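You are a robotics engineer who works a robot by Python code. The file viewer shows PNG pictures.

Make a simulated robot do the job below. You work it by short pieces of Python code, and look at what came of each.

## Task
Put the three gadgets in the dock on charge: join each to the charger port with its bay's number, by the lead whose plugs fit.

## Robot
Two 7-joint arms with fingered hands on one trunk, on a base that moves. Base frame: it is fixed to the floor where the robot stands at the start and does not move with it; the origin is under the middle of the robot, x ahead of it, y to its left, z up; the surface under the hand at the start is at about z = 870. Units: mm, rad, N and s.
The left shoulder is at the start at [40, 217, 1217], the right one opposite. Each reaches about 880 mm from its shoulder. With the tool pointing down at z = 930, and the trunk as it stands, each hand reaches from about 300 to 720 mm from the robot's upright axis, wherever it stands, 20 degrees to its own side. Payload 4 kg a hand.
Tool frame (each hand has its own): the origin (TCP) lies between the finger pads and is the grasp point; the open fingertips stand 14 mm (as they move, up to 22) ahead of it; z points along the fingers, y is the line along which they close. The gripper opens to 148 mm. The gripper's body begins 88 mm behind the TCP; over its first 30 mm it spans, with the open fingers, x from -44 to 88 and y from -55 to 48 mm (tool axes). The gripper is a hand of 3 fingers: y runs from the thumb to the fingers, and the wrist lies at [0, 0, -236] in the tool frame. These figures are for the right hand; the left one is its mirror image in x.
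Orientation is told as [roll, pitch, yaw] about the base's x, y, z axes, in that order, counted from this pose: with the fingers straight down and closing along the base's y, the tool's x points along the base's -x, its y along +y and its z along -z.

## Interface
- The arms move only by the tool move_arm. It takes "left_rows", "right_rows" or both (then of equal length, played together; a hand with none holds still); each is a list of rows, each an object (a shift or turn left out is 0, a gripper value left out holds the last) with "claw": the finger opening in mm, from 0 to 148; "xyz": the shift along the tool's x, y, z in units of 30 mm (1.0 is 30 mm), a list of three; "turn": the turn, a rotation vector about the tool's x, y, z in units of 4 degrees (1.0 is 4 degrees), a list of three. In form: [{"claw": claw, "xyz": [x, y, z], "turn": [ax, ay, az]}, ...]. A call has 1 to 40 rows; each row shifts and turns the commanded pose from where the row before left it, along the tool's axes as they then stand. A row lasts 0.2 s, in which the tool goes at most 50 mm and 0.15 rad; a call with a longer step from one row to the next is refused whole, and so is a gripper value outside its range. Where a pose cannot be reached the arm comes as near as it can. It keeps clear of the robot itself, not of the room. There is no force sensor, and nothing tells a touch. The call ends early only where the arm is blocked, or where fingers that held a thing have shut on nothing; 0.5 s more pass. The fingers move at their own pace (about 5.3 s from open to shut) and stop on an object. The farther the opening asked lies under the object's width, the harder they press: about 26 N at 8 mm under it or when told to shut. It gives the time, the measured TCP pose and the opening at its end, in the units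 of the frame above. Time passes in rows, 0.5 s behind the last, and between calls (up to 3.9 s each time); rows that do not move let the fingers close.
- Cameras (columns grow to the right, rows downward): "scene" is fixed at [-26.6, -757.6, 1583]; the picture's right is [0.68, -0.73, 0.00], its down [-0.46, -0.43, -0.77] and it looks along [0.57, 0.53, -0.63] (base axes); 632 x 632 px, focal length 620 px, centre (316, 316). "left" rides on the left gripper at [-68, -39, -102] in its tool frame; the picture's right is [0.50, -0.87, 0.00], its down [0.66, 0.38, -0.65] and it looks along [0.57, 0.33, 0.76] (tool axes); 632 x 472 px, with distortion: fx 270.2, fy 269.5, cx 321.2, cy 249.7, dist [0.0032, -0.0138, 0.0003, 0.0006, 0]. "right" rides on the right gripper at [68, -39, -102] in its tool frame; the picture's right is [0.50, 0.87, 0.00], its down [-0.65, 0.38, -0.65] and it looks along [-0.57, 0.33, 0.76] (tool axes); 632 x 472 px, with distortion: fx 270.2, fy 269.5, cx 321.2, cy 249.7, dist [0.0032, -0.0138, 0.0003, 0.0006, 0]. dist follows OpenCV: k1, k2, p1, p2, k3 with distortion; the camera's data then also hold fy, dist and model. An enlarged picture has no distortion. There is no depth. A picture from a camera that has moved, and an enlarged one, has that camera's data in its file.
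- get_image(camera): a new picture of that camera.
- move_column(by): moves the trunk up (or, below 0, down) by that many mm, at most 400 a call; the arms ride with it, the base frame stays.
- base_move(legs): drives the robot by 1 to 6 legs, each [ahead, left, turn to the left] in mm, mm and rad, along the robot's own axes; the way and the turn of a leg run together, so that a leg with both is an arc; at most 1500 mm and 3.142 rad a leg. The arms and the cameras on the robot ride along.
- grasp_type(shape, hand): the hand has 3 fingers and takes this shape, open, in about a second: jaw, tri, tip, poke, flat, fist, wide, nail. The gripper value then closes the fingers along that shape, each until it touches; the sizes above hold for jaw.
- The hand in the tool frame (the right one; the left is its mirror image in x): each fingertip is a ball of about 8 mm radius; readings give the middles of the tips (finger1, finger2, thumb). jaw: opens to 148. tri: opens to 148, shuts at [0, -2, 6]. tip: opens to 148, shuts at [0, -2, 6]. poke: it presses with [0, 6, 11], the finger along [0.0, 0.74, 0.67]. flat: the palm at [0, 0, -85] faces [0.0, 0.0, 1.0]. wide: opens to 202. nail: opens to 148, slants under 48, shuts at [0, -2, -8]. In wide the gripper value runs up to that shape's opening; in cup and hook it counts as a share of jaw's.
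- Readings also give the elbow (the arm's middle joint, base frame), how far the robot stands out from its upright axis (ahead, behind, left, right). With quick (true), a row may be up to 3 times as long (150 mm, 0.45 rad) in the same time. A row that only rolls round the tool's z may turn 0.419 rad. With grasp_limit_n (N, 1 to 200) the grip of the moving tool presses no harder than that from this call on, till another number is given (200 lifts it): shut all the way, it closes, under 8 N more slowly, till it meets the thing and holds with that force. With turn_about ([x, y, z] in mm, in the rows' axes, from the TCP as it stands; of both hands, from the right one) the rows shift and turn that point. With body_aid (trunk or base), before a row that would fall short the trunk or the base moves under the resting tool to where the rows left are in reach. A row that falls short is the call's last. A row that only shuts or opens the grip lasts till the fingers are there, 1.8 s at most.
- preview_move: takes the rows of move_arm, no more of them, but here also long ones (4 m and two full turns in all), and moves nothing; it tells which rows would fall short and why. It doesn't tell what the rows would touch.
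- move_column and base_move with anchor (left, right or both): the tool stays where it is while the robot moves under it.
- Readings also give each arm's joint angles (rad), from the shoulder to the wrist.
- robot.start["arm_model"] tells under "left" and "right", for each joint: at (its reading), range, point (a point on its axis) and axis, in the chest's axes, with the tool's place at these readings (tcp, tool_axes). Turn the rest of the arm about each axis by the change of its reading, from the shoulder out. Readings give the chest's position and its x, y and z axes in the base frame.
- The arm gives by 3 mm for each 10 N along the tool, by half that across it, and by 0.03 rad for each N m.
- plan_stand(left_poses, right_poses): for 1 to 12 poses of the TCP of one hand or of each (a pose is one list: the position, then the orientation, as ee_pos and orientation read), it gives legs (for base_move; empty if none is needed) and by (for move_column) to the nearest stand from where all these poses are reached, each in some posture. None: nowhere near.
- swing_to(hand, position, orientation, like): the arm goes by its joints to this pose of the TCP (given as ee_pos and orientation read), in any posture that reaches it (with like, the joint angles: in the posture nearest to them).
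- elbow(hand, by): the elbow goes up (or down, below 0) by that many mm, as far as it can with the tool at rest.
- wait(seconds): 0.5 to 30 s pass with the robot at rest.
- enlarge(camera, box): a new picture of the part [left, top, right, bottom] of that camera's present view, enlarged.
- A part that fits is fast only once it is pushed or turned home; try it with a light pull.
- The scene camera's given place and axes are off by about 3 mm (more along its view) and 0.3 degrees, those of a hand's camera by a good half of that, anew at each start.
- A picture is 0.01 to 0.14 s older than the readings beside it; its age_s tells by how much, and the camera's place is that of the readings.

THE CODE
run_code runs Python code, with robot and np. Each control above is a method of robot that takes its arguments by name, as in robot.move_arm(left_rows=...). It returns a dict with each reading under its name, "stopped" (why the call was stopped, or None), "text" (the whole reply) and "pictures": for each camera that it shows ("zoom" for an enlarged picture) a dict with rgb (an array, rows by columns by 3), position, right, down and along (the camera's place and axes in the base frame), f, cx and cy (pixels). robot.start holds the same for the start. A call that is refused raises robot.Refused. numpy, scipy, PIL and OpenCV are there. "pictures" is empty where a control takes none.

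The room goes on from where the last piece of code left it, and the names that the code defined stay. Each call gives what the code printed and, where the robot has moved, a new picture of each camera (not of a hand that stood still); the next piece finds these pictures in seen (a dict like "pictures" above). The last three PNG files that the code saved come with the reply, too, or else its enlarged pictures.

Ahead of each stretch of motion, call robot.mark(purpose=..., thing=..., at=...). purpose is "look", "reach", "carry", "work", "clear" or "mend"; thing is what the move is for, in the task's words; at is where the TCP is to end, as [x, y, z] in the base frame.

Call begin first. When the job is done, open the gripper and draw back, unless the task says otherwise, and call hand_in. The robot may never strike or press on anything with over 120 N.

Request:
begin()

```text
The code runs in /workdir/runs/start0.
clock: 0.0
left_ee_pos: [452.6, -18.2, 1164.2]
left_orientation: [0.001, 0.001, 0.001]
left_opening: 147.6
left_shape: jaw
left_fingertips: [[-71.1, 40.9, 6.8], [71.7, 40.5, 6.1], [-0.1, -81.9, 5.8]]
left_joint angles: [1.927, 0.175, -1.47, 1.559, -1.965, 2.147, -0.885]
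left_elbow: [380.6, 248.9, 1347.7]
right_ee_pos: [383.9, -354.6, 1229.1]
right_orientation: [0.001, 0.0, -0.001]
right_opening: 147.7
right_shape: jaw
right_fingertips: [[71.4, 40.8, 5.8], [-71.5, 40.5, 6.5], [0.9, -82.3, 5.3]]
right_joint angles: [-0.283, 2.272, 0.583, 1.843, -1.487, 1.902, 1.541]
right_elbow: [135.0, -485.0, 1447.6]
trunk travel left (down, up): [-387.0, 118.0]
robot x, y, heading: [-0.7, -4.0, -0.002]
stands out: [547.0, 276.0, 309.0, 569.0]
chest position: [4.9, -2.0, 1215.8]
chest axes: [[1.0, 0.0, -0.004], [0.0, 1.0, 0.0016], [0.004, -0.0016, 1.0]]
at 0 s; pictures: scene, right, left
```

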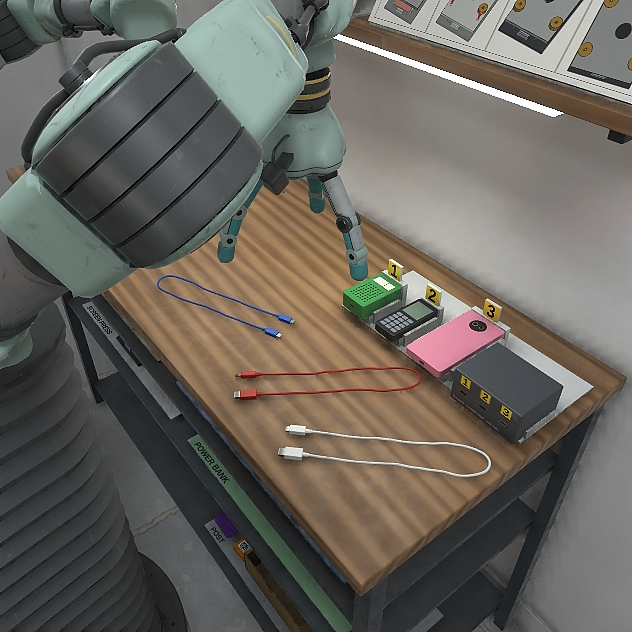

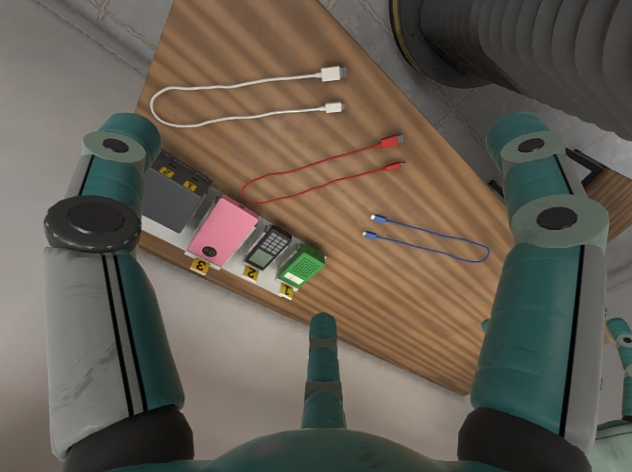

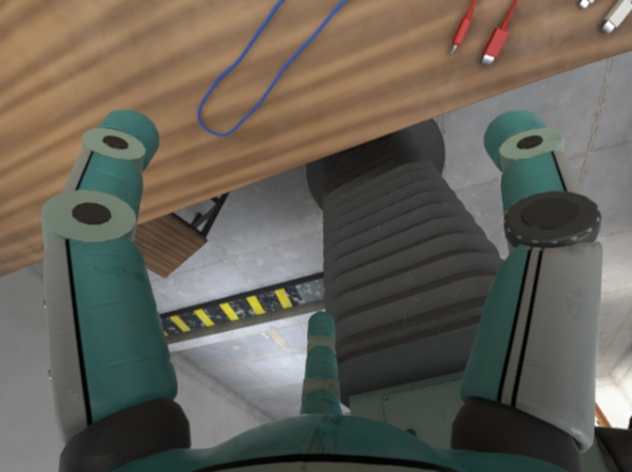

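```python
from PIL import Image
print(robot.start.keys())
print(robot.start['text'] if 'text' in robot.start else '')
for k,v in robot.start['pictures'].items():
    print(k,{a:(b if a!='rgb' else b.shape) for a,b in v.items()})
print(robot.start['arm_model'])
def zoom(cam,box,name):
    r=robot.enlarge(camera=cam,box=box)
    p=r['pictures']['zoom']
    Image.fromarray(p['rgb']).save(name)
    return p
z1=zoom('scene',[330,240,470,380],'z1.png')
z2=zoom('scene',[435,320,575,460],'z2.png')
z3=zoom('scene',[220,300,390,470],'z3.png')
print({a:(b if a!='rgb' else b.shape) for a,b in z1.items()})
```

```text
dict_keys(['stopped', 'text', 'clock', 'left_ee_pos', 'left_orientation', 'left_opening', 'left_shape', 'left_fingertips', 'left_joint angles', 'left_elbow', 'right_ee_pos', 'right_orientation', 'right_opening', 'right_shape', 'right_fingertips', 'right_joint angles', 'right_elbow', 'trunk travel left (down, up)', 'robot x, y, heading', 'stands out', 'chest position', 'chest axes', 'pictures', 'arm_model'])
clock: 0.0
left_ee_pos: [452.6, -18.2, 1164.2]
left_orientation: [0.001, 0.001, 0.001]
left_opening: 147.6
left_shape: jaw
left_fingertips: [[-71.1, 40.9, 6.8], [71.7, 40.5, 6.1], [-0.1, -81.9, 5.8]]
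left_joint angles: [1.927, 0.175, -1.47, 1.559, -1.965, 2.147, -0.885]
left_elbow: [380.6, 248.9, 1347.7]
right_ee_pos: [383.9, -354.6, 1229.1]
right_orientation: [0.001, 0.0, -0.001]
right_opening: 147.7
right_shape: jaw
right_fingertips: [[71.4, 40.8, 5.8], [-71.5, 40.5, 6.5], [0.9, -82.3, 5.3]]
right_joint angles: [-0.283, 2.272, 0.583, 1.843, -1.487, 1.902, 1.541]
right_elbow: [135.0, -485.0, 1447.6]
trunk travel left (down, up): [-387.0, 118.0]
robot x, y, heading: [-0.7, -4.0, -0.002]
stands out: [547.0, 276.0, 309.0, 569.0]
chest position: [4.9, -2.0, 1215.8]
chest axes: [[1.0, 0.0, -0.004], [0.0, 1.0, 0.0016], [0.004, -0.0016, 1.0]]
scene {'position': array([ -26.6, -757.6, 1583. ]), 'right': array([ 0.6822, -0.7312,  0.    ]), 'down': array([-0.4628, -0.4318, -0.7742]), 'along': array([ 0.5661,  0.5281, -0.633 ]), 'f': 620.0, 'cx': 316.0, 'cy': 316.0, 'age_s': 0.029, 'rgb': (632, 632, 3)}
right {'position': array([ 316.1, -393. , 1330.2]), 'right': array([-4.991e-01,  8.666e-01,  5.000e-04]), 'down': array([0.6542, 0.3764, 0.6561]), 'along': array([ 0.5683,  0.3277, -0.7547]), 'f': 270.2, 'cx': 321.2, 'cy': 249.7, 'fy': 269.5, 'dist': array([ 0.0032, -0.0138,  0.0003,  0.0006,  0.    ]), 'model': 'radial', 'age_s': 0.043, 'rgb': (472, 632, 3)}
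left {'position': array([ 518.5,  -57.3, 1265.7]), 'right': array([-4.987e-01, -8.668e-01, -1.000e-04]), 'down': array([-0.6557,  0.3772,  0.6541]), 'along': array([-0.5668,  0.3263, -0.7564]), 'f': 270.2, 'cx': 321.2, 'cy': 249.7, 'fy': 269.5, 'dist': array([ 0.0032, -0.0138,  0.0003,  0.0006,  0.    ]), 'model': 'radial', 'age_s': 0.046, 'rgb': (472, 632, 3)}
{'left': {'at': [1.92615, 0.17436, -1.46887, 1.55823, -1.96542, 2.1471, -0.88453], 'range': [[-1.15192, 2.96706], [-0.40143, 2.56563], [-2.56563, 2.56563], [0.03491, 2.51327], [-2.86234, 2.86234], [-2.86234, 2.86234], [-3.00197, 3.00197]], 'point': [[35.2, 148.3, 0.7], [35.2, 218.5, 0.6], [136.2, 237.6, 38.5], [375.7, 252.6, 131.7], [415.5, 171.3, 156.4], [441.5, -13.2, 187.0], [441.8, -13.4, 132.0]], 'axis': [[0.0, -1.0, 0.0016], [-0.3516, 0.0015, 0.9362], [-0.922, -0.174, -0.346], [0.3663, -0.1017, -0.9249], [-0.1373, 0.9772, -0.1619], [0.5451, 0.6715, 0.5019], [-0.0064, 0.0026, 1.0]], 'slides': [False, False, False, False, False, False, False], 'tcp': [443.0, -13.9, -48.7], 'tool_axes': [[-1.0, -0.0007, -0.0064], [-0.0007, 1.0, -0.0026], [0.0064, -0.0026, -1.0]]}, 'right': {'at': [-0.28362, 2.2719, 0.58311, 1.84307, -1.48737, 1.90189, 1.54078], 'range': [[-1.15192, 2.96706], [-0.40143, 2.56563], [-2.56563, 2.56563], [0.03491, 2.51327], [-2.86234, 2.86234], [-2.86234, 2.86234], [-3.00197, 3.00197]], 'point': [[35.2, -144.5, 1.2], [35.2, -214.6, 1.3], [54.7, -298.2, 69.4], [127.8, -482.7, 233.4], [214.7, -453.2, 252.8], [372.8, -349.8, 252.8], [373.3, -349.9, 197.8]], 'axis': [[0.0, -1.0, 0.0016], [-0.9612, 0.0004, 0.276], [0.178, -0.7631, 0.6213], [-0.3532, 0.5397, 0.7642], [0.8367, 0.5476, 0.0], [0.0319, 0.8646, -0.5015], [0.0088, -0.0018, -1.0]], 'slides': [False, False, False, False, False, False, False], 'tcp':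 [374.9, -350.2, 17.1], 'tool_axes': [[-1.0, 0.0018, -0.0088], [0.0018, 1.0, -0.0018], [0.0088, -0.0018, -1.0]]}}
{'position': array([ -26.6, -757.6, 1583. ]), 'right': array([ 0.6822, -0.7312,  0.    ]), 'down': array([-0.4628, -0.4318, -0.7742]), 'along': array([ 0.5661,  0.5281, -0.633 ]), 'f': 2798.9, 'cx': -63.2, 'cy': 343.1, 'age_s': 0.029, 'rgb': (632, 632, 3)}
at 0 s; pictures: z1.png, z2.png, z3.png
```

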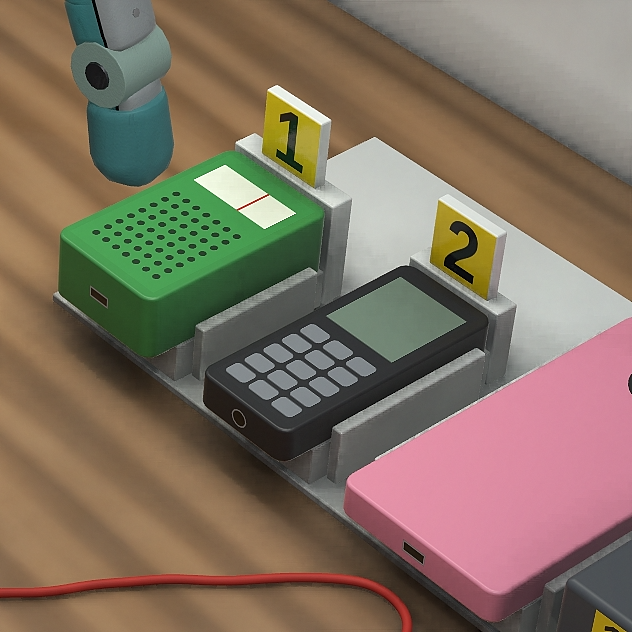

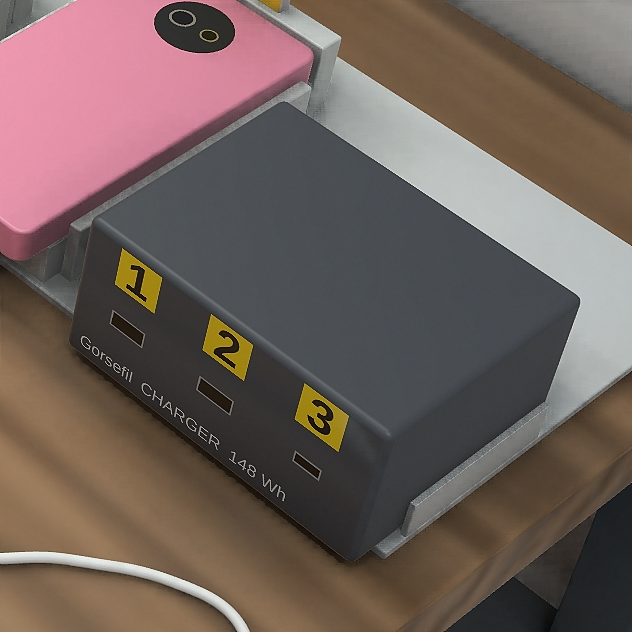

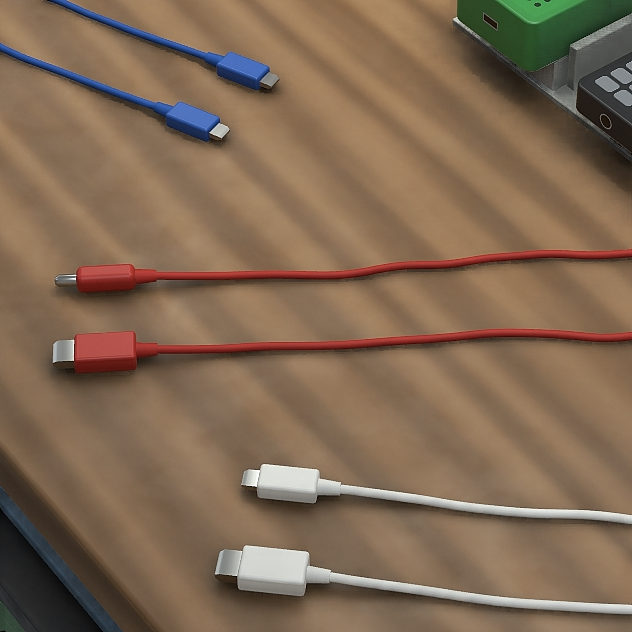

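```python
zb=zoom('scene',[250,295,310,355],'z1.png')
zr=zoom('scene',[220,355,280,415],'z2.png')
zw=zoom('scene',[265,412,325,472],'z3.png')
```

```text
at 0 s; pictures: z1.png, z2.png, z3.png
```

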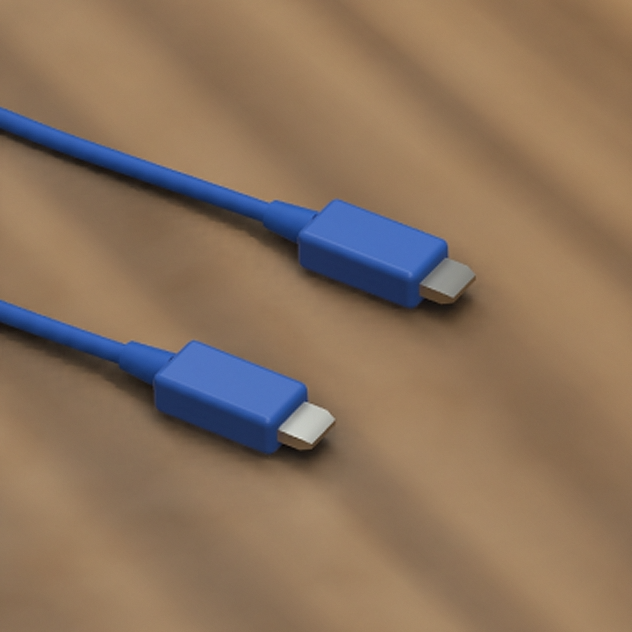

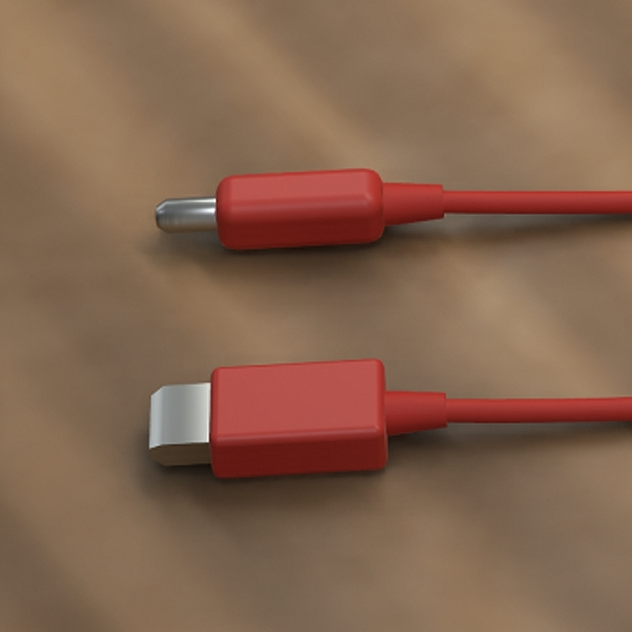

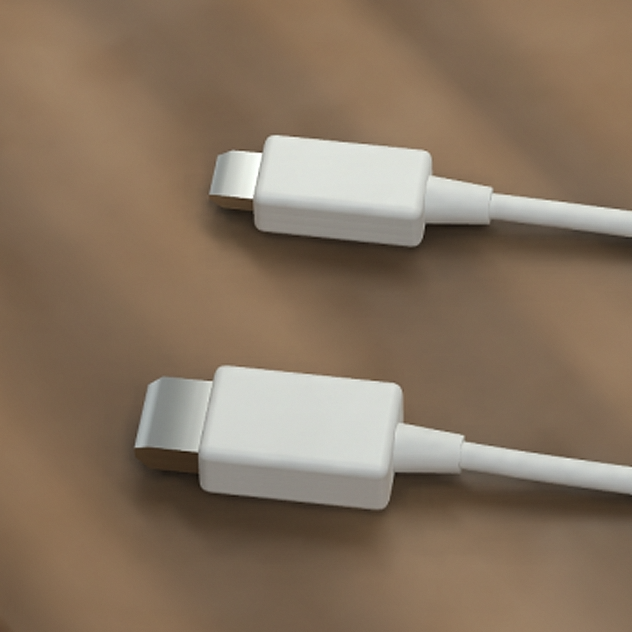

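```python
zg1=zoom('scene',[335,280,405,350],'z1.png')
zg3=zoom('scene',[390,325,460,395],'z2.png')
zc=zoom('scene',[445,365,525,445],'z3.png')
```

```text
at 0 s; pictures: z1.png, z2.png, z3.png
```

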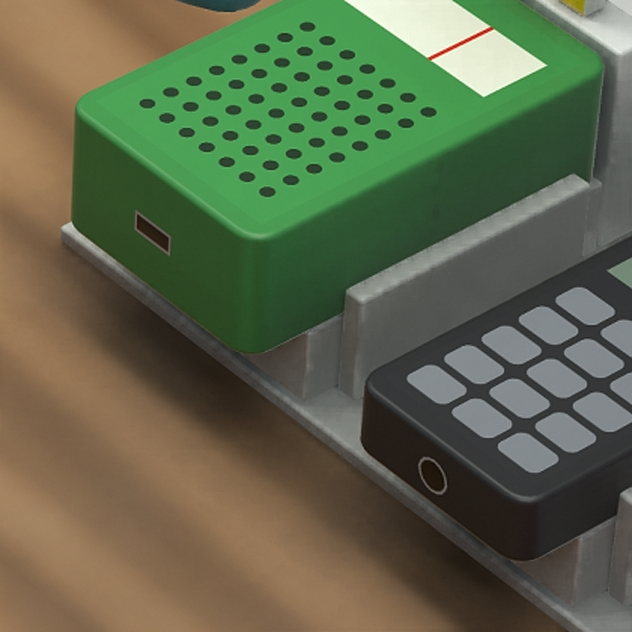

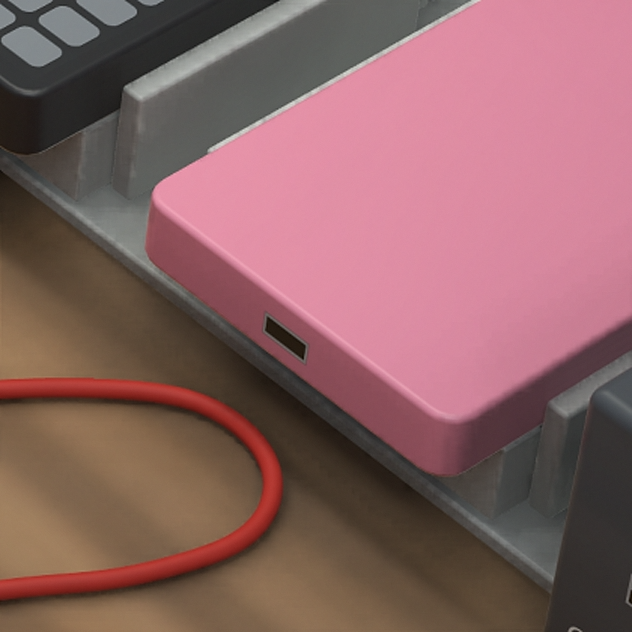

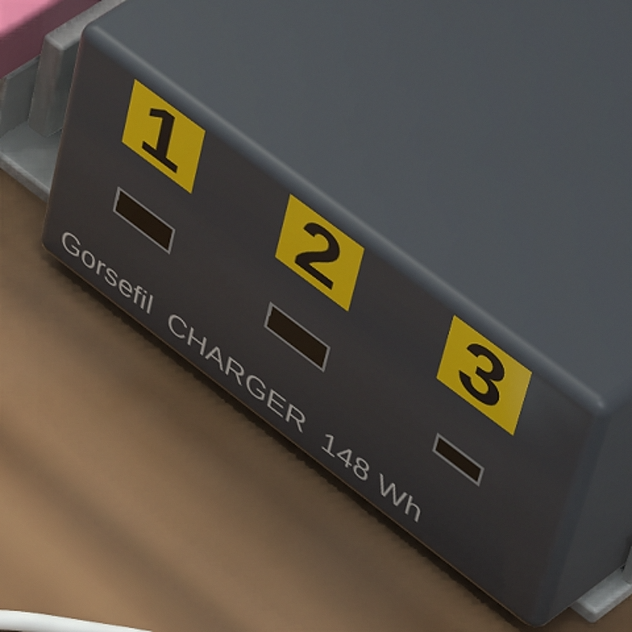

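```python
rw=zoom('right',[300,50,420,180],'z1.png')
rd=zoom('right',[215,185,335,305],'z2.png')
rc=zoom('right',[130,135,250,255],'z3.png')
```

```text
at 0 s; pictures: z1.png, z2.png, z3.png
```

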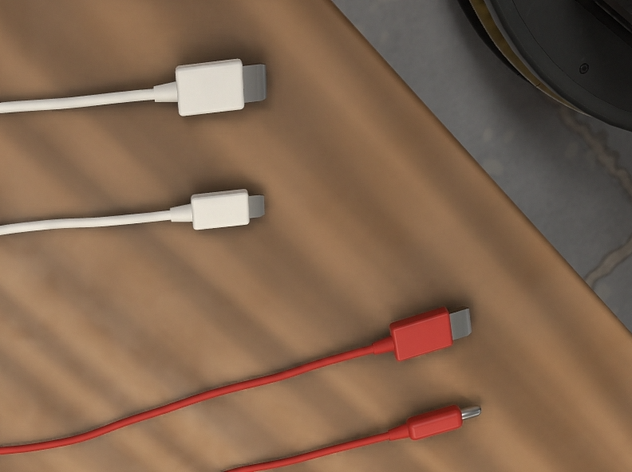

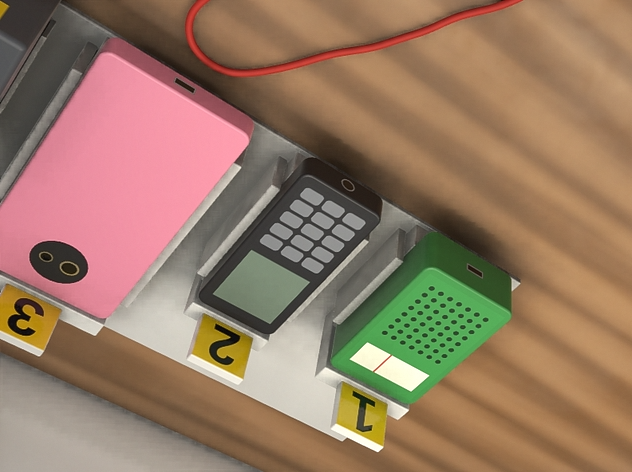

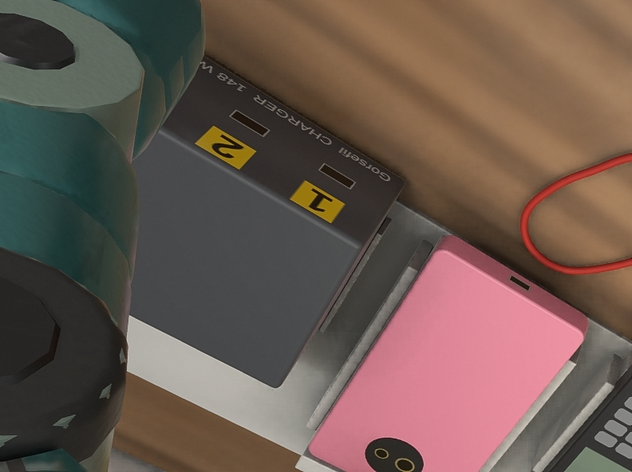

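```python
import cv2
from scipy.spatial.transform import Rotation as Rot
np.set_printoptions(precision=2,suppress=True,linewidth=150)
def ray(p,uv):
    u,v=uv
    if 'dist' in p and p['dist'] is not None and np.any(p['dist']):
        K=np.array([[p['f'],0,p['cx']],[0,p.get('fy',p['f']),p['cy']],[0,0,1]])
        x,y=cv2.undistortPoints(np.array([[[u,v]]],float),K,np.array(p['dist']))[0,0]
    else:
        x=(u-p['cx'])/p['f']; y=(v-p['cy'])/p.get('fy',p['f'])
    d=x*np.array(p['right'])+y*np.array(p['down'])+np.array(p['along'])
    return np.array(p['position'],float),d/np.linalg.norm(d)
def proj(p,X):
    d=np.array(X,float)-p['position']
    x=d@p['right']/(d@p['along']); y=d@p['down']/(d@p['along'])
    if 'dist' in p and p['dist'] is not None and np.any(p['dist']):
        k1,k2,p1,p2,k3=p['dist']; r2=x*x+y*y; s=1+k1*r2+k2*r2*r2
        x,y=x*s+2*p1*x*y+p2*(r2+2*x*x), y*s+p1*(r2+2*y*y)+2*p2*x*y
    return np.stack([p['cx']+p['f']*x,p['cy']+p.get('fy',p['f'])*y],-1)
def tri(*obs):
    A=np.zeros((3,3));b=np.zeros(3);rs=[]
    for p,uv in obs:
        o,d=ray(p,uv);M=np.eye(3)-np.outer(d,d);A+=M;b+=M@o;rs.append((o,M))
    X=np.linalg.solve(A,b)
    return X,[round(float(np.linalg.norm(M@(X-o))),2) for o,M in rs]
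def onz(p,uv,z):
    o,d=ray(p,uv);return o+d*(z-o[2])/d[2]
print({a:(b if a!='rgb' else b.shape) for a,b in rd.items()})
print('g1',tri((zg1,(153,232)),(rd,(475,271))))
print('g2',tri((zg1,(432,475)),(rd,(348,185))))
print('g3',tri((zg3,(286,337)),(rd,(185,86))))
print('c1',tri((zc,(143,220)),(rc,(337,176))))
print('c2',tri((zc,(297,337)),(rc,(250,123))))
print('lab1',tri((zc,(163,136)),(rc,(318,202))))
print('lab2',tri((zc,(320,252)),(rc,(226,148))))
print('wA top',tri((zw,(303,418)),(rw,(210,88))))
print('wS top',tri((zw,(342,177)),(rw,(220,210))))
print('rA top',tri((zr,(298,398)),(rw,(421,335))))
print('rB top',tri((zr,(299,192)),(rw,(435,423))))
print('wA relief end',tri((zw,(463,454)),(rw,(154,95))))
print('wS relief end',tri((zw,(492,206)),(rw,(171,215))))
print('rA relief end',tri((zr,(446,411)),(rw,(372,350))))
print('rB relief end',tri((zr,(444,202)),(rw,(390,435))))
```

```text
{'position': array([ 316.1, -393. , 1330.2]), 'right': array([-0.5 ,  0.87,  0.  ]), 'down': array([0.65, 0.38, 0.66]), 'along': array([ 0.57,  0.33, -0.75]), 'f': 1060.3, 'cx': 497.4, 'cy': 254.7, 'age_s': 0.043, 'rgb': (472, 632, 3)}
g1 (array([ 663.44, -205.32,  887.95]), [2.12, 2.12])
g2 (array([ 643.82, -292.01,  887.44]), [2.42, 2.42])
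g3 (array([ 625.72, -385.78,  890.81]), [2.56, 2.56])
c1 (array([ 608.23, -474.31,  896.74]), [2.73, 2.73])
c2 (array([ 601.64, -512.1 ,  897.18]), [2.64, 2.64])
lab1 (array([ 609.06, -474.29,  919.19]), [2.82, 2.82])
lab2 (array([ 602.21, -512.23,  920.16]), [2.81, 2.81])
wA top (array([ 363.92, -349.7 ,  871.28]), [0.08, 0.08])
wS top (array([ 399.85, -322.38,  868.24]), [0.26, 0.26])
rA top (array([ 398.53, -214.03,  869.02]), [0.5, 0.5])
rB top (array([ 429.24, -179.83,  867.19]), [0.72, 0.72])
wA relief end (array([ 377.46, -367.35,  866.34]), [0.35, 0.35])
wS relief end (array([ 412.88, -339.27,  864.38]), [0.29, 0.29])
rA relief end (array([ 417.1 , -226.37,  860.71]), [0.2, 0.2])
rB relief end (array([ 447.46, -192.48,  860.34]), [0.9, 0.9])
at 0 s; pictures: none, as the robot has not moved
```

```python
zf=zoom('scene',[205,110,385,290],'z1.png')
rf=zoom('right',[40,100,240,260],'z2.png')
rf2=zoom('right',[240,295,400,435],'z3.png')
```

```text
at 0 s; pictures: z1.png, z2.png, z3.png
```

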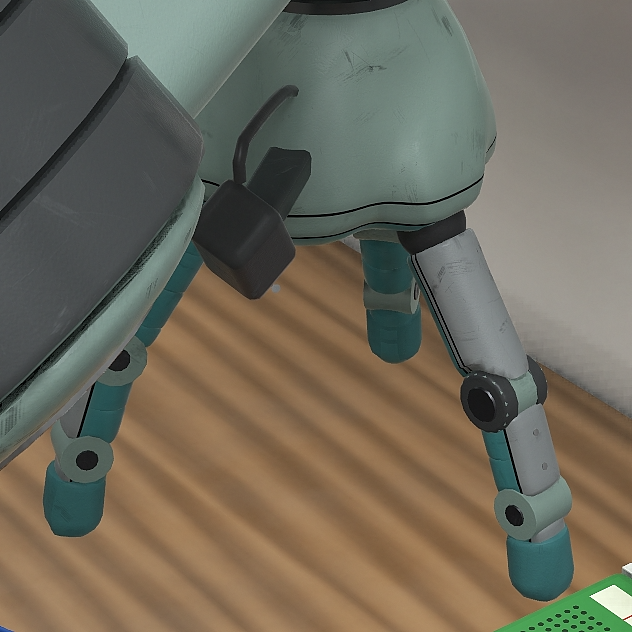

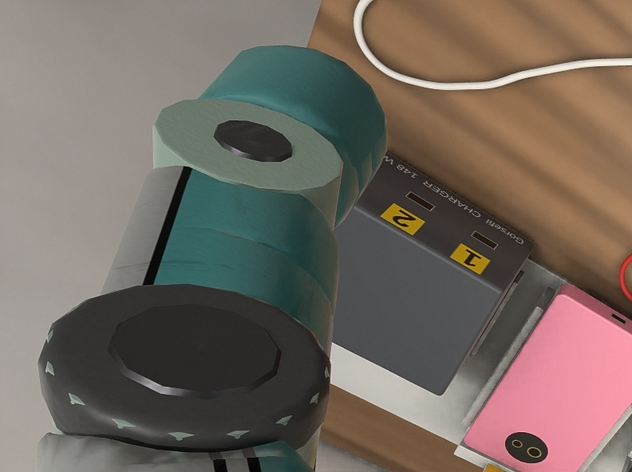

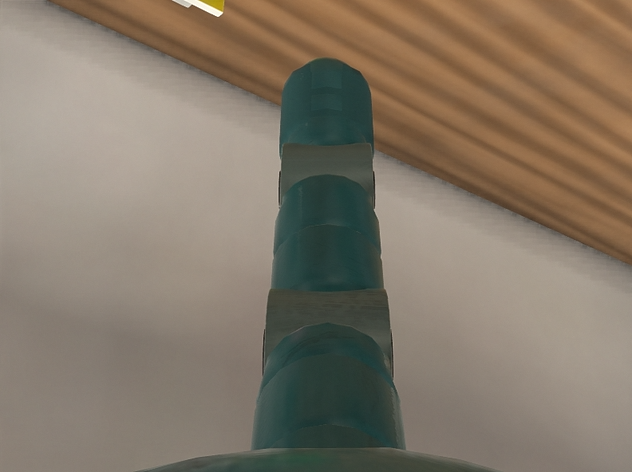

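```python
lr=zoom('left',[430,0,530,75],'z1.png')
lw=zoom('left',[552,0,632,60],'z2.png')
rb=zoom('right',[345,195,425,255],'z3.png')
```

```text
at 0 s; pictures: z1.png, z2.png, z3.png
```

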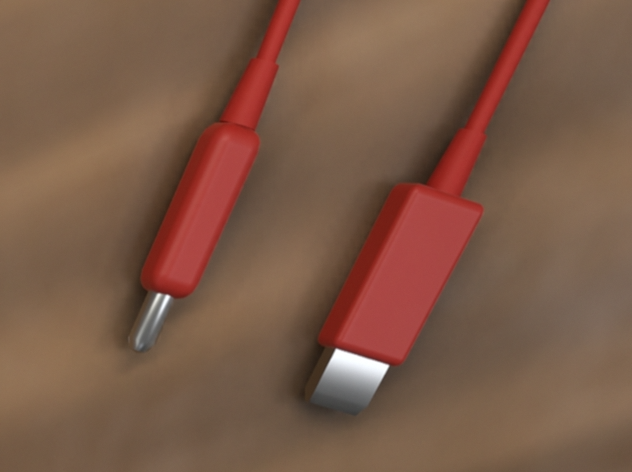

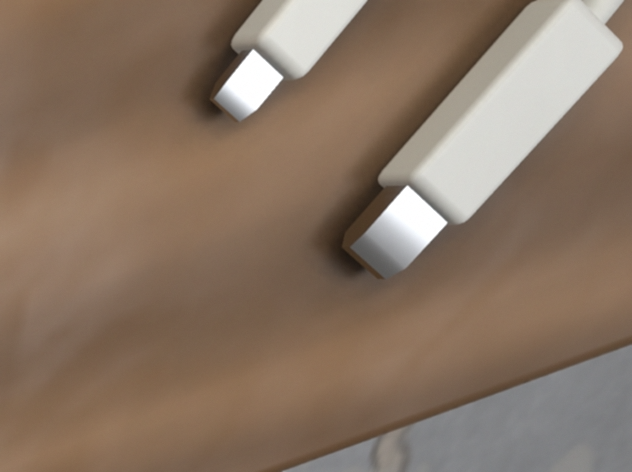

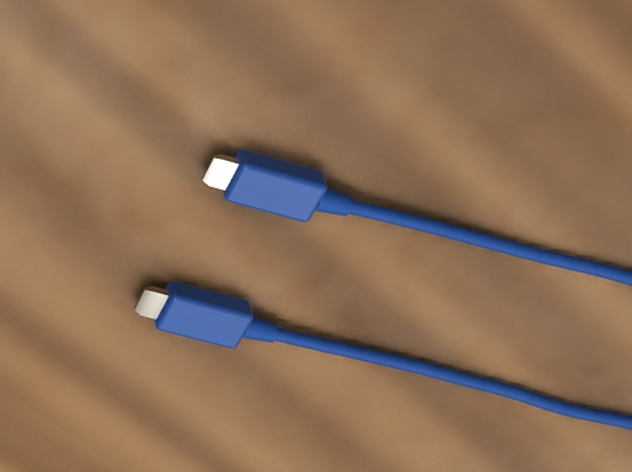

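```python
rw2=zoom('right',[290,55,380,123],'z1.png')
rr2=zoom('right',[350,120,430,180],'z2.png')
rd2=zoom('right',[240,220,345,299],'z3.png')
```

```text
at 0 s; pictures: z1.png, z2.png, z3.png
```

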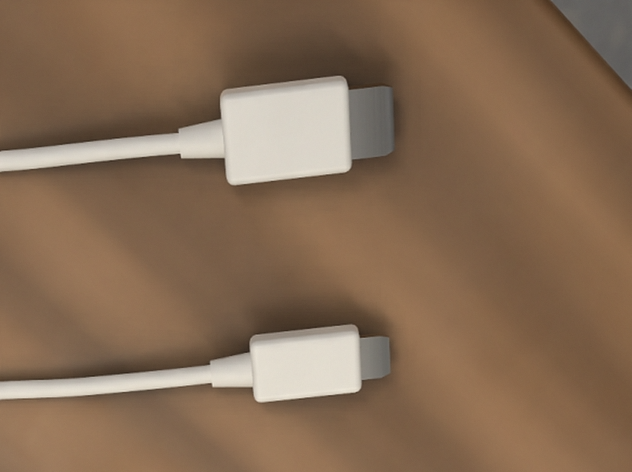

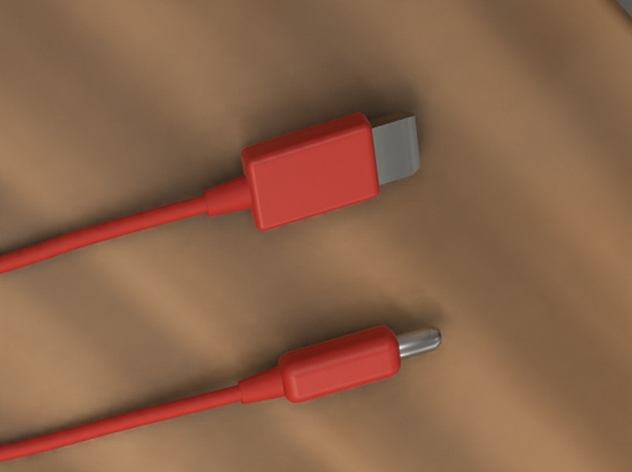

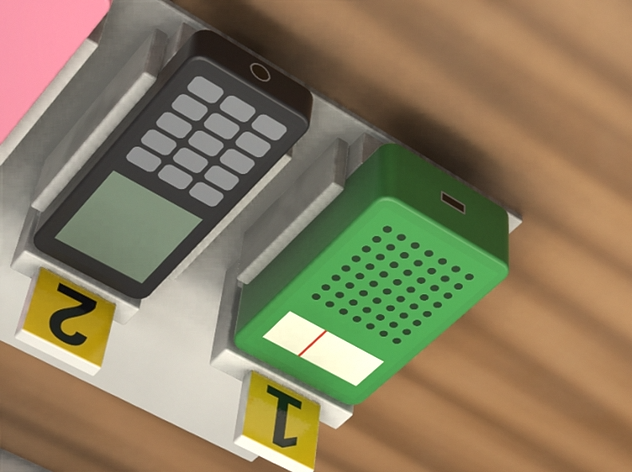

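```python
from scipy.optimize import least_squares
for p in (z1,z2,z3,zb,zr,zw,zg1,zg3,zc,zf): p['cam']='scene'; p['shot']='s'
for p in (rw,rd,rc,rf,rf2,rb,rw2,rr2,rd2): p['cam']='right'; p['shot']='r0'
for p in (lr,lw): p['cam']='left'; p['shot']='l0'
OBS={
'g1':[(zg1,(153,232)),(rd2,(453.5,203))],
'g2':[(zg1,(432.5,475)),(rd2,(260,72))],
'g3':[(zg3,(286,337)),(rd,(185,86))],
'c1':[(zc,(143.5,220)),(rc,(337,176))],
'c2':[(zc,(297,337)),(rc,(250,123))],
'lab1':[(zc,(163.5,136)),(rc,(317.5,202))],
'lab2':[(zc,(319.5,252)),(rc,(225.5,148))],
'dotA':[(zg1,(147,103.5)),(rd2,(469,277))],
'dotB':[(zg1,(267.5,192)),(rd2,(387.5,229))],
'dotC':[(zg1,(428,112)),(rd2,(316,297))],
'dotD':[(zg1,(307.5,27)),(rd2,(397,341))],
'plateC':[(zg1,(61,229)),(rd2,(522,221))],
'wA_rel':[(zw,(463,454)),(rw2,(180,143))],
'wS_rel':[(zw,(492,206)),(rw2,(212,374))],
'rA_rel':[(zr,(446,411)),(rr2,(206,205)),(lr,(475,130))],
'rB_rel':[(zr,(444,202)),(rr2,(241,393)),(lr,(266,62))],
'rA_b1':[(zr,(211,383)),(rr2,(380,184)),(lr,(335,349))],
'rA_b2':[(zr,(209,442)),(rr2,(373,128)),(lr,(390,367))],
'wA_b1':[(zw,(213,380)),(rw2,(352,160)),(lw,(407,185))],
'wA_b2':[(zw,(198,452)),(rw2,(349,90)),(lw,(447,223))],
'wS_b1':[(zw,(262,153)),(rw2,(362,379)),(lw,(253,50))],
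'wS_b2':[(zw,(253,198)),(rw2,(360,339)),(lw,(283,78))],
'rB_tip':[(zr,(156,217)),(rr2,(440,337)),(lr,(140,348))],
'b1_rel':[(zb,(267,213)),(rb,(277,335))],
'b2_rel':[(zb,(123,353)),(rb,(351,209))],
'b1_b1':[(zb,(446,257)),(rb,(156,320))],
'b1_b2':[(zb,(420,283)),(rb,(168,294))],
'b2_b1':[(zb,(305,401)),(rb,(225,190))],
'b2_b2':[(zb,(279,428)),(rb,(239,163))],
}
def camR(p):
    R=np.stack([p['right'],p['down'],p['along']],1); U,_,V=np.linalg.svd(R); return U@V
def corr(p,c):
    R=camR(p); q=dict(p); q['position']=np.array(p['position'])+R@c[:3]
    R2=R@Rot.from_rotvec(c[3:]).as_matrix(); q['right'],q['down'],q['along']=R2.T
    return q
names=list(OBS); cams=['scene','right','left']
X0=np.array([tri(*OBS[n])[0] for n in names])
sig={'scene':np.array([2.5,2.5,4,.004,.004,.004]),'right':np.array([1.3,1.3,2,.003,.003,.003]),'left':np.array([1.3,1.3,2,.003,.003,.003])}
def res(x):
    C={c:x[6*i:6*i+6]*sig[c] for i,c in enumerate(cams)}
    X=dict(zip(names,x[18:].reshape(-1,3)))
    r=[x[:18]]
    for n in names:
        for p,uv in OBS[n]: r.append((proj(corr(p,C[p['cam']]),X[n])-uv)/1.2)
    z=lambda a:X[a][2]
    r.append(np.array([z('dotA')-z('dotB'),z('dotA')-z('dotC'),z('dotA')-z('dotD'),z('c1')-z('c2'),z('wA_rel')-z('rA_rel'),
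      (z('wA_b1')+z('wA_b2')-z('rA_b1')-z('rA_b2'))/2,z('b1_rel')-z('b2_rel')])/0.3)
    return np.concatenate(r)
s=least_squares(res,np.r_[np.zeros(18),X0.ravel()])
CAL={c:s.x[6*i:6*i+6]*sig[c] for i,c in enumerate(cams)}
P=dict(zip(names,s.x[18:].reshape(-1,3)))
print(s.cost,len(s.fun),{c:np.r_[v[:3],np.degrees(v[3:])] for c,v in CAL.items()})
for n in names: print(n,P[n],[ (proj(corr(p,CAL[p['cam']]),P[n])-uv).round(1) for p,uv in OBS[n]])
```

```text
12.192625472109462 159 {'scene': array([-0.16, -2.73, -2.04,  0.26,  0.16,  0.01]), 'right': array([-1.14, -0.33,  2.17, -0.04, -0.17,  0.04]), 'left': array([ 0.03,  1.05,  1.51, -0.15,  0.05, -0.06])}
g1 [ 649.11 -217.91  911.35] [array([-0.2,  0.1]), array([-0.3,  0.3])]
g2 [ 635.38 -298.55  904.48] [array([-0.,  0.]), array([-0.,  0.])]
g3 [ 621.25 -388.49  903.1 ] [array([-0.,  0.]), array([-0.1,  0.1])]
c1 [ 606.51 -475.    905.5 ] [array([0.1, 0.1]), array([0.3, 0.1])]
c2 [ 600.27 -512.35  905.46] [array([-0.1, -0.1]), array([-0.3, -0.1])]
lab1 [ 607.06 -475.11  927.92] [array([ 0.1, -0.1]), array([ 0.2, -0.3])]
lab2 [ 600.77 -512.44  928.02] [array([ 0.2, -0.2]), array([ 0.4, -0.5])]
dotA [ 664.64 -202.54  926.4 ] [array([0.2, 0.1]), array([0.4, 0. ])]
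dotB [ 658.7  -237.98  926.4 ] [array([-0.2,  0.1]), array([-0.3,  0.2])]
dotC [ 700.21 -244.71  926.4 ] [array([ 0.1, -0. ]), array([ 0.1, -0.1])]
dotD [ 706.12 -209.4   926.39] [array([-0.1, -0. ]), array([-0.2,  0.1])]
plateC [ 670.37 -176.86  878.08] [array([ 0.1, -0.1]), array([ 0.2, -0.1])]
wA_rel [ 377.97 -369.51  877.88] [array([-0.3, -0. ]), array([-0.4,  0.1])]
wS_rel [ 412.51 -342.41  877.25] [array([-0.5,  0.1]), array([-0.7,  0.2])]
rA_rel [ 415.05 -233.96  877.89] [array([ 1.1, -0.7]), array([-0.4, -0.7]), array([-0.5,  1. ])]
rB_rel [ 444.71 -201.59  878.32] [array([-0.9,  0.1]), array([-0.3,  0.1]), array([ 0.1, -0.6])]
rA_b1 [ 393.36 -205.6   879.98] [array([-1.1,  0.7]), array([-0.4,  1.2]), array([ 0.6, -0.3])]
rA_b2 [ 385.   -214.58  880.32] [array([-1.1,  0. ]), array([-0.2, -0. ]), array([ 0.2, -1. ])]
wA_b1 [ 362.6  -337.38  880.23] [array([0.3, 0.1]), array([0.4, 0. ]), array([0. , 0.1])]
wA_b2 [ 352.69 -344.43  880.12] [array([ 0.1, -0.2]), array([ 0.2, -0.5]), array([-0.2, -0.3])]
wS_b1 [ 396.57 -313.05  878.72] [array([0.4, 0.4]), array([0.5, 0.8]), array([0.3, 0.3])]
wS_b2 [ 389.9  -317.82  878.72] [array([ 0.1, -0. ]), array([ 0.6, -0.3]), array([-0. , -0.3])]
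rB_tip [ 412.42 -171.92  878.57] [array([ 1.4, -0.5]), array([-0.2, -0.7]), array([-0.5,  1.3])]
b1_rel [ 566.23 -107.59  877.92] [array([0.2, 0.1]), array([0.4, 0.1])]
b2_rel [ 523.65 -116.75  877.91] [array([ 0.5, -0. ]), array([ 0.7, -0.2])]
b1_b1 [ 577.35 -140.01  879.58] [array([ 0.1, -0. ]), array([ 0.2, -0.1])]
b1_b2 [ 567.31 -143.78  882.01] [array([ 0., -0.]), array([ 0., -0.])]
b2_b1 [ 534.18 -149.67  879.9 ] [array([0.1, 0. ]), array([ 0.1, -0. ])]
b2_b2 [ 525.37 -152.46  881.2 ] [array([-0.5, -0. ]), array([-0.8,  0.1])]
at 0 s; pictures: none, as the robot has not moved
```

```python
C=lambda p: corr(p,CAL[p['cam']])
def quad(p,pts,z):
    Q=np.array([onz(C(p),uv,z) for uv in pts]); return Q
def d(p,a,b,z): return np.linalg.norm(onz(C(p),a,z)-onz(C(p),b,z))
print('wA len',d(rw2,(223,137),(350,124),880),'wid',d(rw2,(283,82),(289,179),880),'tip',d(rw2,(350,124),(394,121),879),'rel',d(rw2,(180,143),(223,139),878),'relw',d(rw2,(221,119),(224,158),878),d(rw2,(179,128),(181,158),878),'cable',d(rw2,(150,137),(151,157),877))
print('wS len',d(rw2,(252,369),(360,358),879),'wid',d(rw2,(305,329),(308,397),879),'tip',d(rw2,(360,358),(390,357),878),'rel',d(rw2,(212,374),(252,370),877),'relw',d(rw2,(250,352),(252,387),877))
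print('rB len',d(rr2,(283,379),(398,348),880),'wid',d(lr,(174,195),(221,220),879),'tip',d(rr2,(398,347),(441,337),878.5))
print('rA len',d(zr,(213,400),(383,390),882))
print('blue len',d(zb,(318,220),(430,260),881), 'wid',d(zb,(388,218),(355,258),881))
# heights from the scene view
def hgt(p,top,bot,ztop):
    X=onz(C(p),top,ztop);o,dd=ray(C(p),bot);t=((X-o)[:2]@dd[:2])/(dd[:2]@dd[:2]);return (o+t*dd)[2]
print('wA bottom',hgt(zw,(295,464),(293,502),881.8),'wS',hgt(zw,(335,210),(335,240),880.5))
S=dict(robot.start['pictures']['scene'],cam='scene',shot='s')
ZT=873.7
for n,pts in dict(white=[(304,456),(350,461),(410,469),(460,476),(482,475),(491,463),(482,452),(460,445),(410,441),(360,437),(306,430)],
  red=[(257,394),(310,393),(355,390),(400,391),(418,384),(420,375),(408,368),(370,368),(320,373),(257,374)],
  blue=[(265,330),(230,317),(190,301),(162,290),(157,282),(165,276),(185,279),(225,297),(250,306),(279,316)]).items():
    Q=quad(S,pts,ZT+2); print(n,np.linalg.norm(np.diff(Q,axis=0),axis=1).sum(),Q[:,:2].round().tolist())
print('charger bottom',onz(C(zc),(43,250),ZT),onz(C(zc),(530,627),ZT))
print('table corners',quad(S,[(360,590),(626,378),(100,295),(360,220)],ZT))
print('plate',onz(C(z1),(375,138),ZT+4),onz(C(z1),(53,296),ZT+4),onz(C(z2),(385,553),ZT+4))
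```

```text
wA len 25.93395601911031 wid 16.781263686692657 tip 8.95429784396338 rel 8.86537066377012 relw 6.805713975429583 5.238368685335455 cable 3.5032961804403504
wS len 23.74967682302072 wid 13.592839522839721 tip 6.580595645726004 rel 8.880490723495132 relw 7.05362523680431
rB len 25.200930722313313 wid 10.925012750244445 tip 9.297068179696147
rA len 25.179203621771727
blue len 22.335641362837087 wid 12.037269413530776
wA bottom 873.7630960523425 wS 874.1302717093401
white 554.605657552915 [[373.0, -364.0], [411.0, -418.0], [458.0, -488.0], [495.0, -546.0], [518.0, -567.0], [544.0, -566.0], [552.0, -546.0], [542.0, -516.0], [498.0, -459.0], [454.0, -400.0], [410.0, -333.0]]
red 555.2702578311397 [[410.0, -226.0], [469.0, -286.0], [522.0, -334.0], [569.0, -387.0], [602.0, -399.0], [621.0, -389.0], [621.0, -365.0], [578.0, -319.0], [513.0, -267.0], [441.0, -193.0]]
blue 555.135434387407 [[527.0, -122.0], [508.0, -49.0], [489.0, 42.0], [474.0, 109.0], [483.0, 137.0], [505.0, 143.0], [526.0, 106.0], [541.0, 4.0], [555.0, -52.0], [571.0, -112.0]]
charger bottom [ 615.36 -451.61  873.7 ] [ 595.96 -570.25  873.7 ]
table corners [[ 277.36 -547.64  873.7 ]
 [ 845.41 -637.61  873.7 ]
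 [ 384.86  184.43  873.7 ]
 [ 938.89    2.11  873.7 ]]
plate [ 853.03 -206.62  877.7 ] [ 670.25 -176.93  877.7 ] [ 603.65 -578.31  877.7 ]
at 0 s; pictures: none, as the robot has not moved
```

```python
R0=np.diag([-1.,1,-1])
def toolR(o): return Rot.from_euler('xyz',o).as_matrix()@R0
def rpy(R): return Rot.from_matrix(R@R0).as_euler('xyz')
def onplane(p,uv,X0,n):
    o,d=ray(p,uv);return o+d*((np.array(X0)-o)@n)/(d@n)
st=robot.start
TL=np.array(st['left_ee_pos']);RL=toolR(st['left_orientation'])
TR=np.array(st['right_ee_pos']);RR=toolR(st['right_orientation'])
for nm,uv,off in [('tip',(541,570),0),('dist',(514,515),9.5),('mid',(482,405),12),('base',(432,235),0)]:
    X=onplane(C(zf),uv,TL+RL@[off,0,0],RL[:,0]);print(nm,RL.T@(X-TL))
for nm,uv,off in [('tip',(290,135),0),('dist',(254,138),9.5),('mid',(195,347),12)]:
    X=onplane(C(rf),uv,TR+RR@[off,0,0],RR[:,0]);print(nm,RR.T@(X-TR))
n=np.array([np.cos(np.radians(-9.45)),np.sin(np.radians(-9.45)),0])
for uv in [(88,27),(605,408),(458,460)]: print(onplane(C(zc),uv,P['c1'],n))
for nm,p,X,pts in [('c1',zc,P['c1'],[(119,187),(174,229),(169,254),(113,211)]),('c3',zc,P['c1'],[(438,433),(484,468),(479,488),(433,452)]),('g1',zg1,P['g1'],[(135,210),(170,235),(170,254),(135,228)]),('g3',zg3,P['g3'],[(264,311),(308,343),(306,363),(263,331)])]:
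    Q=np.array([onplane(C(p),uv,X,n) for uv in pts]);print(nm,np.linalg.norm(Q-np.roll(Q,1,0),axis=1))
print(RR.T@(rd['position']-TR),RL.T@(lr['position']-TL))
zf2=zoom('scene',[325,215,395,285],'z1.png')
zf3=zoom('scene',[195,200,265,270],'z2.png')
rf3=zoom('right',[290,305,355,365],'z3.png')
```

```text
tip [  -0.   -364.76    1.57]
dist [   9.5  -359.57  -22.95]
mid [  12.   -346.25  -60.5 ]
base [  -0.   -312.88 -104.53]
tip [ -0.   -83.12   1.07]
dist [  9.5  -78.52 -16.73]
mid [ 12.   -65.68 -49.56]
[ 609.96 -454.32  940.67]
[ 590.18 -573.14  940.43]
[ 594.08 -549.67  905.28]
c1 [ 6.76 13.9   6.75 14.23]
c3 [ 5.12 10.5   5.31 10.6 ]
g1 [ 4.33 10.56  4.55 10.59]
g3 [ 4.57 10.86  4.69 10.66]
[  67.76  -38.37 -101.14] [ -65.76  -39.06 -101.6 ]
at 0 s; pictures: z1.png, z2.png, z3.png
```

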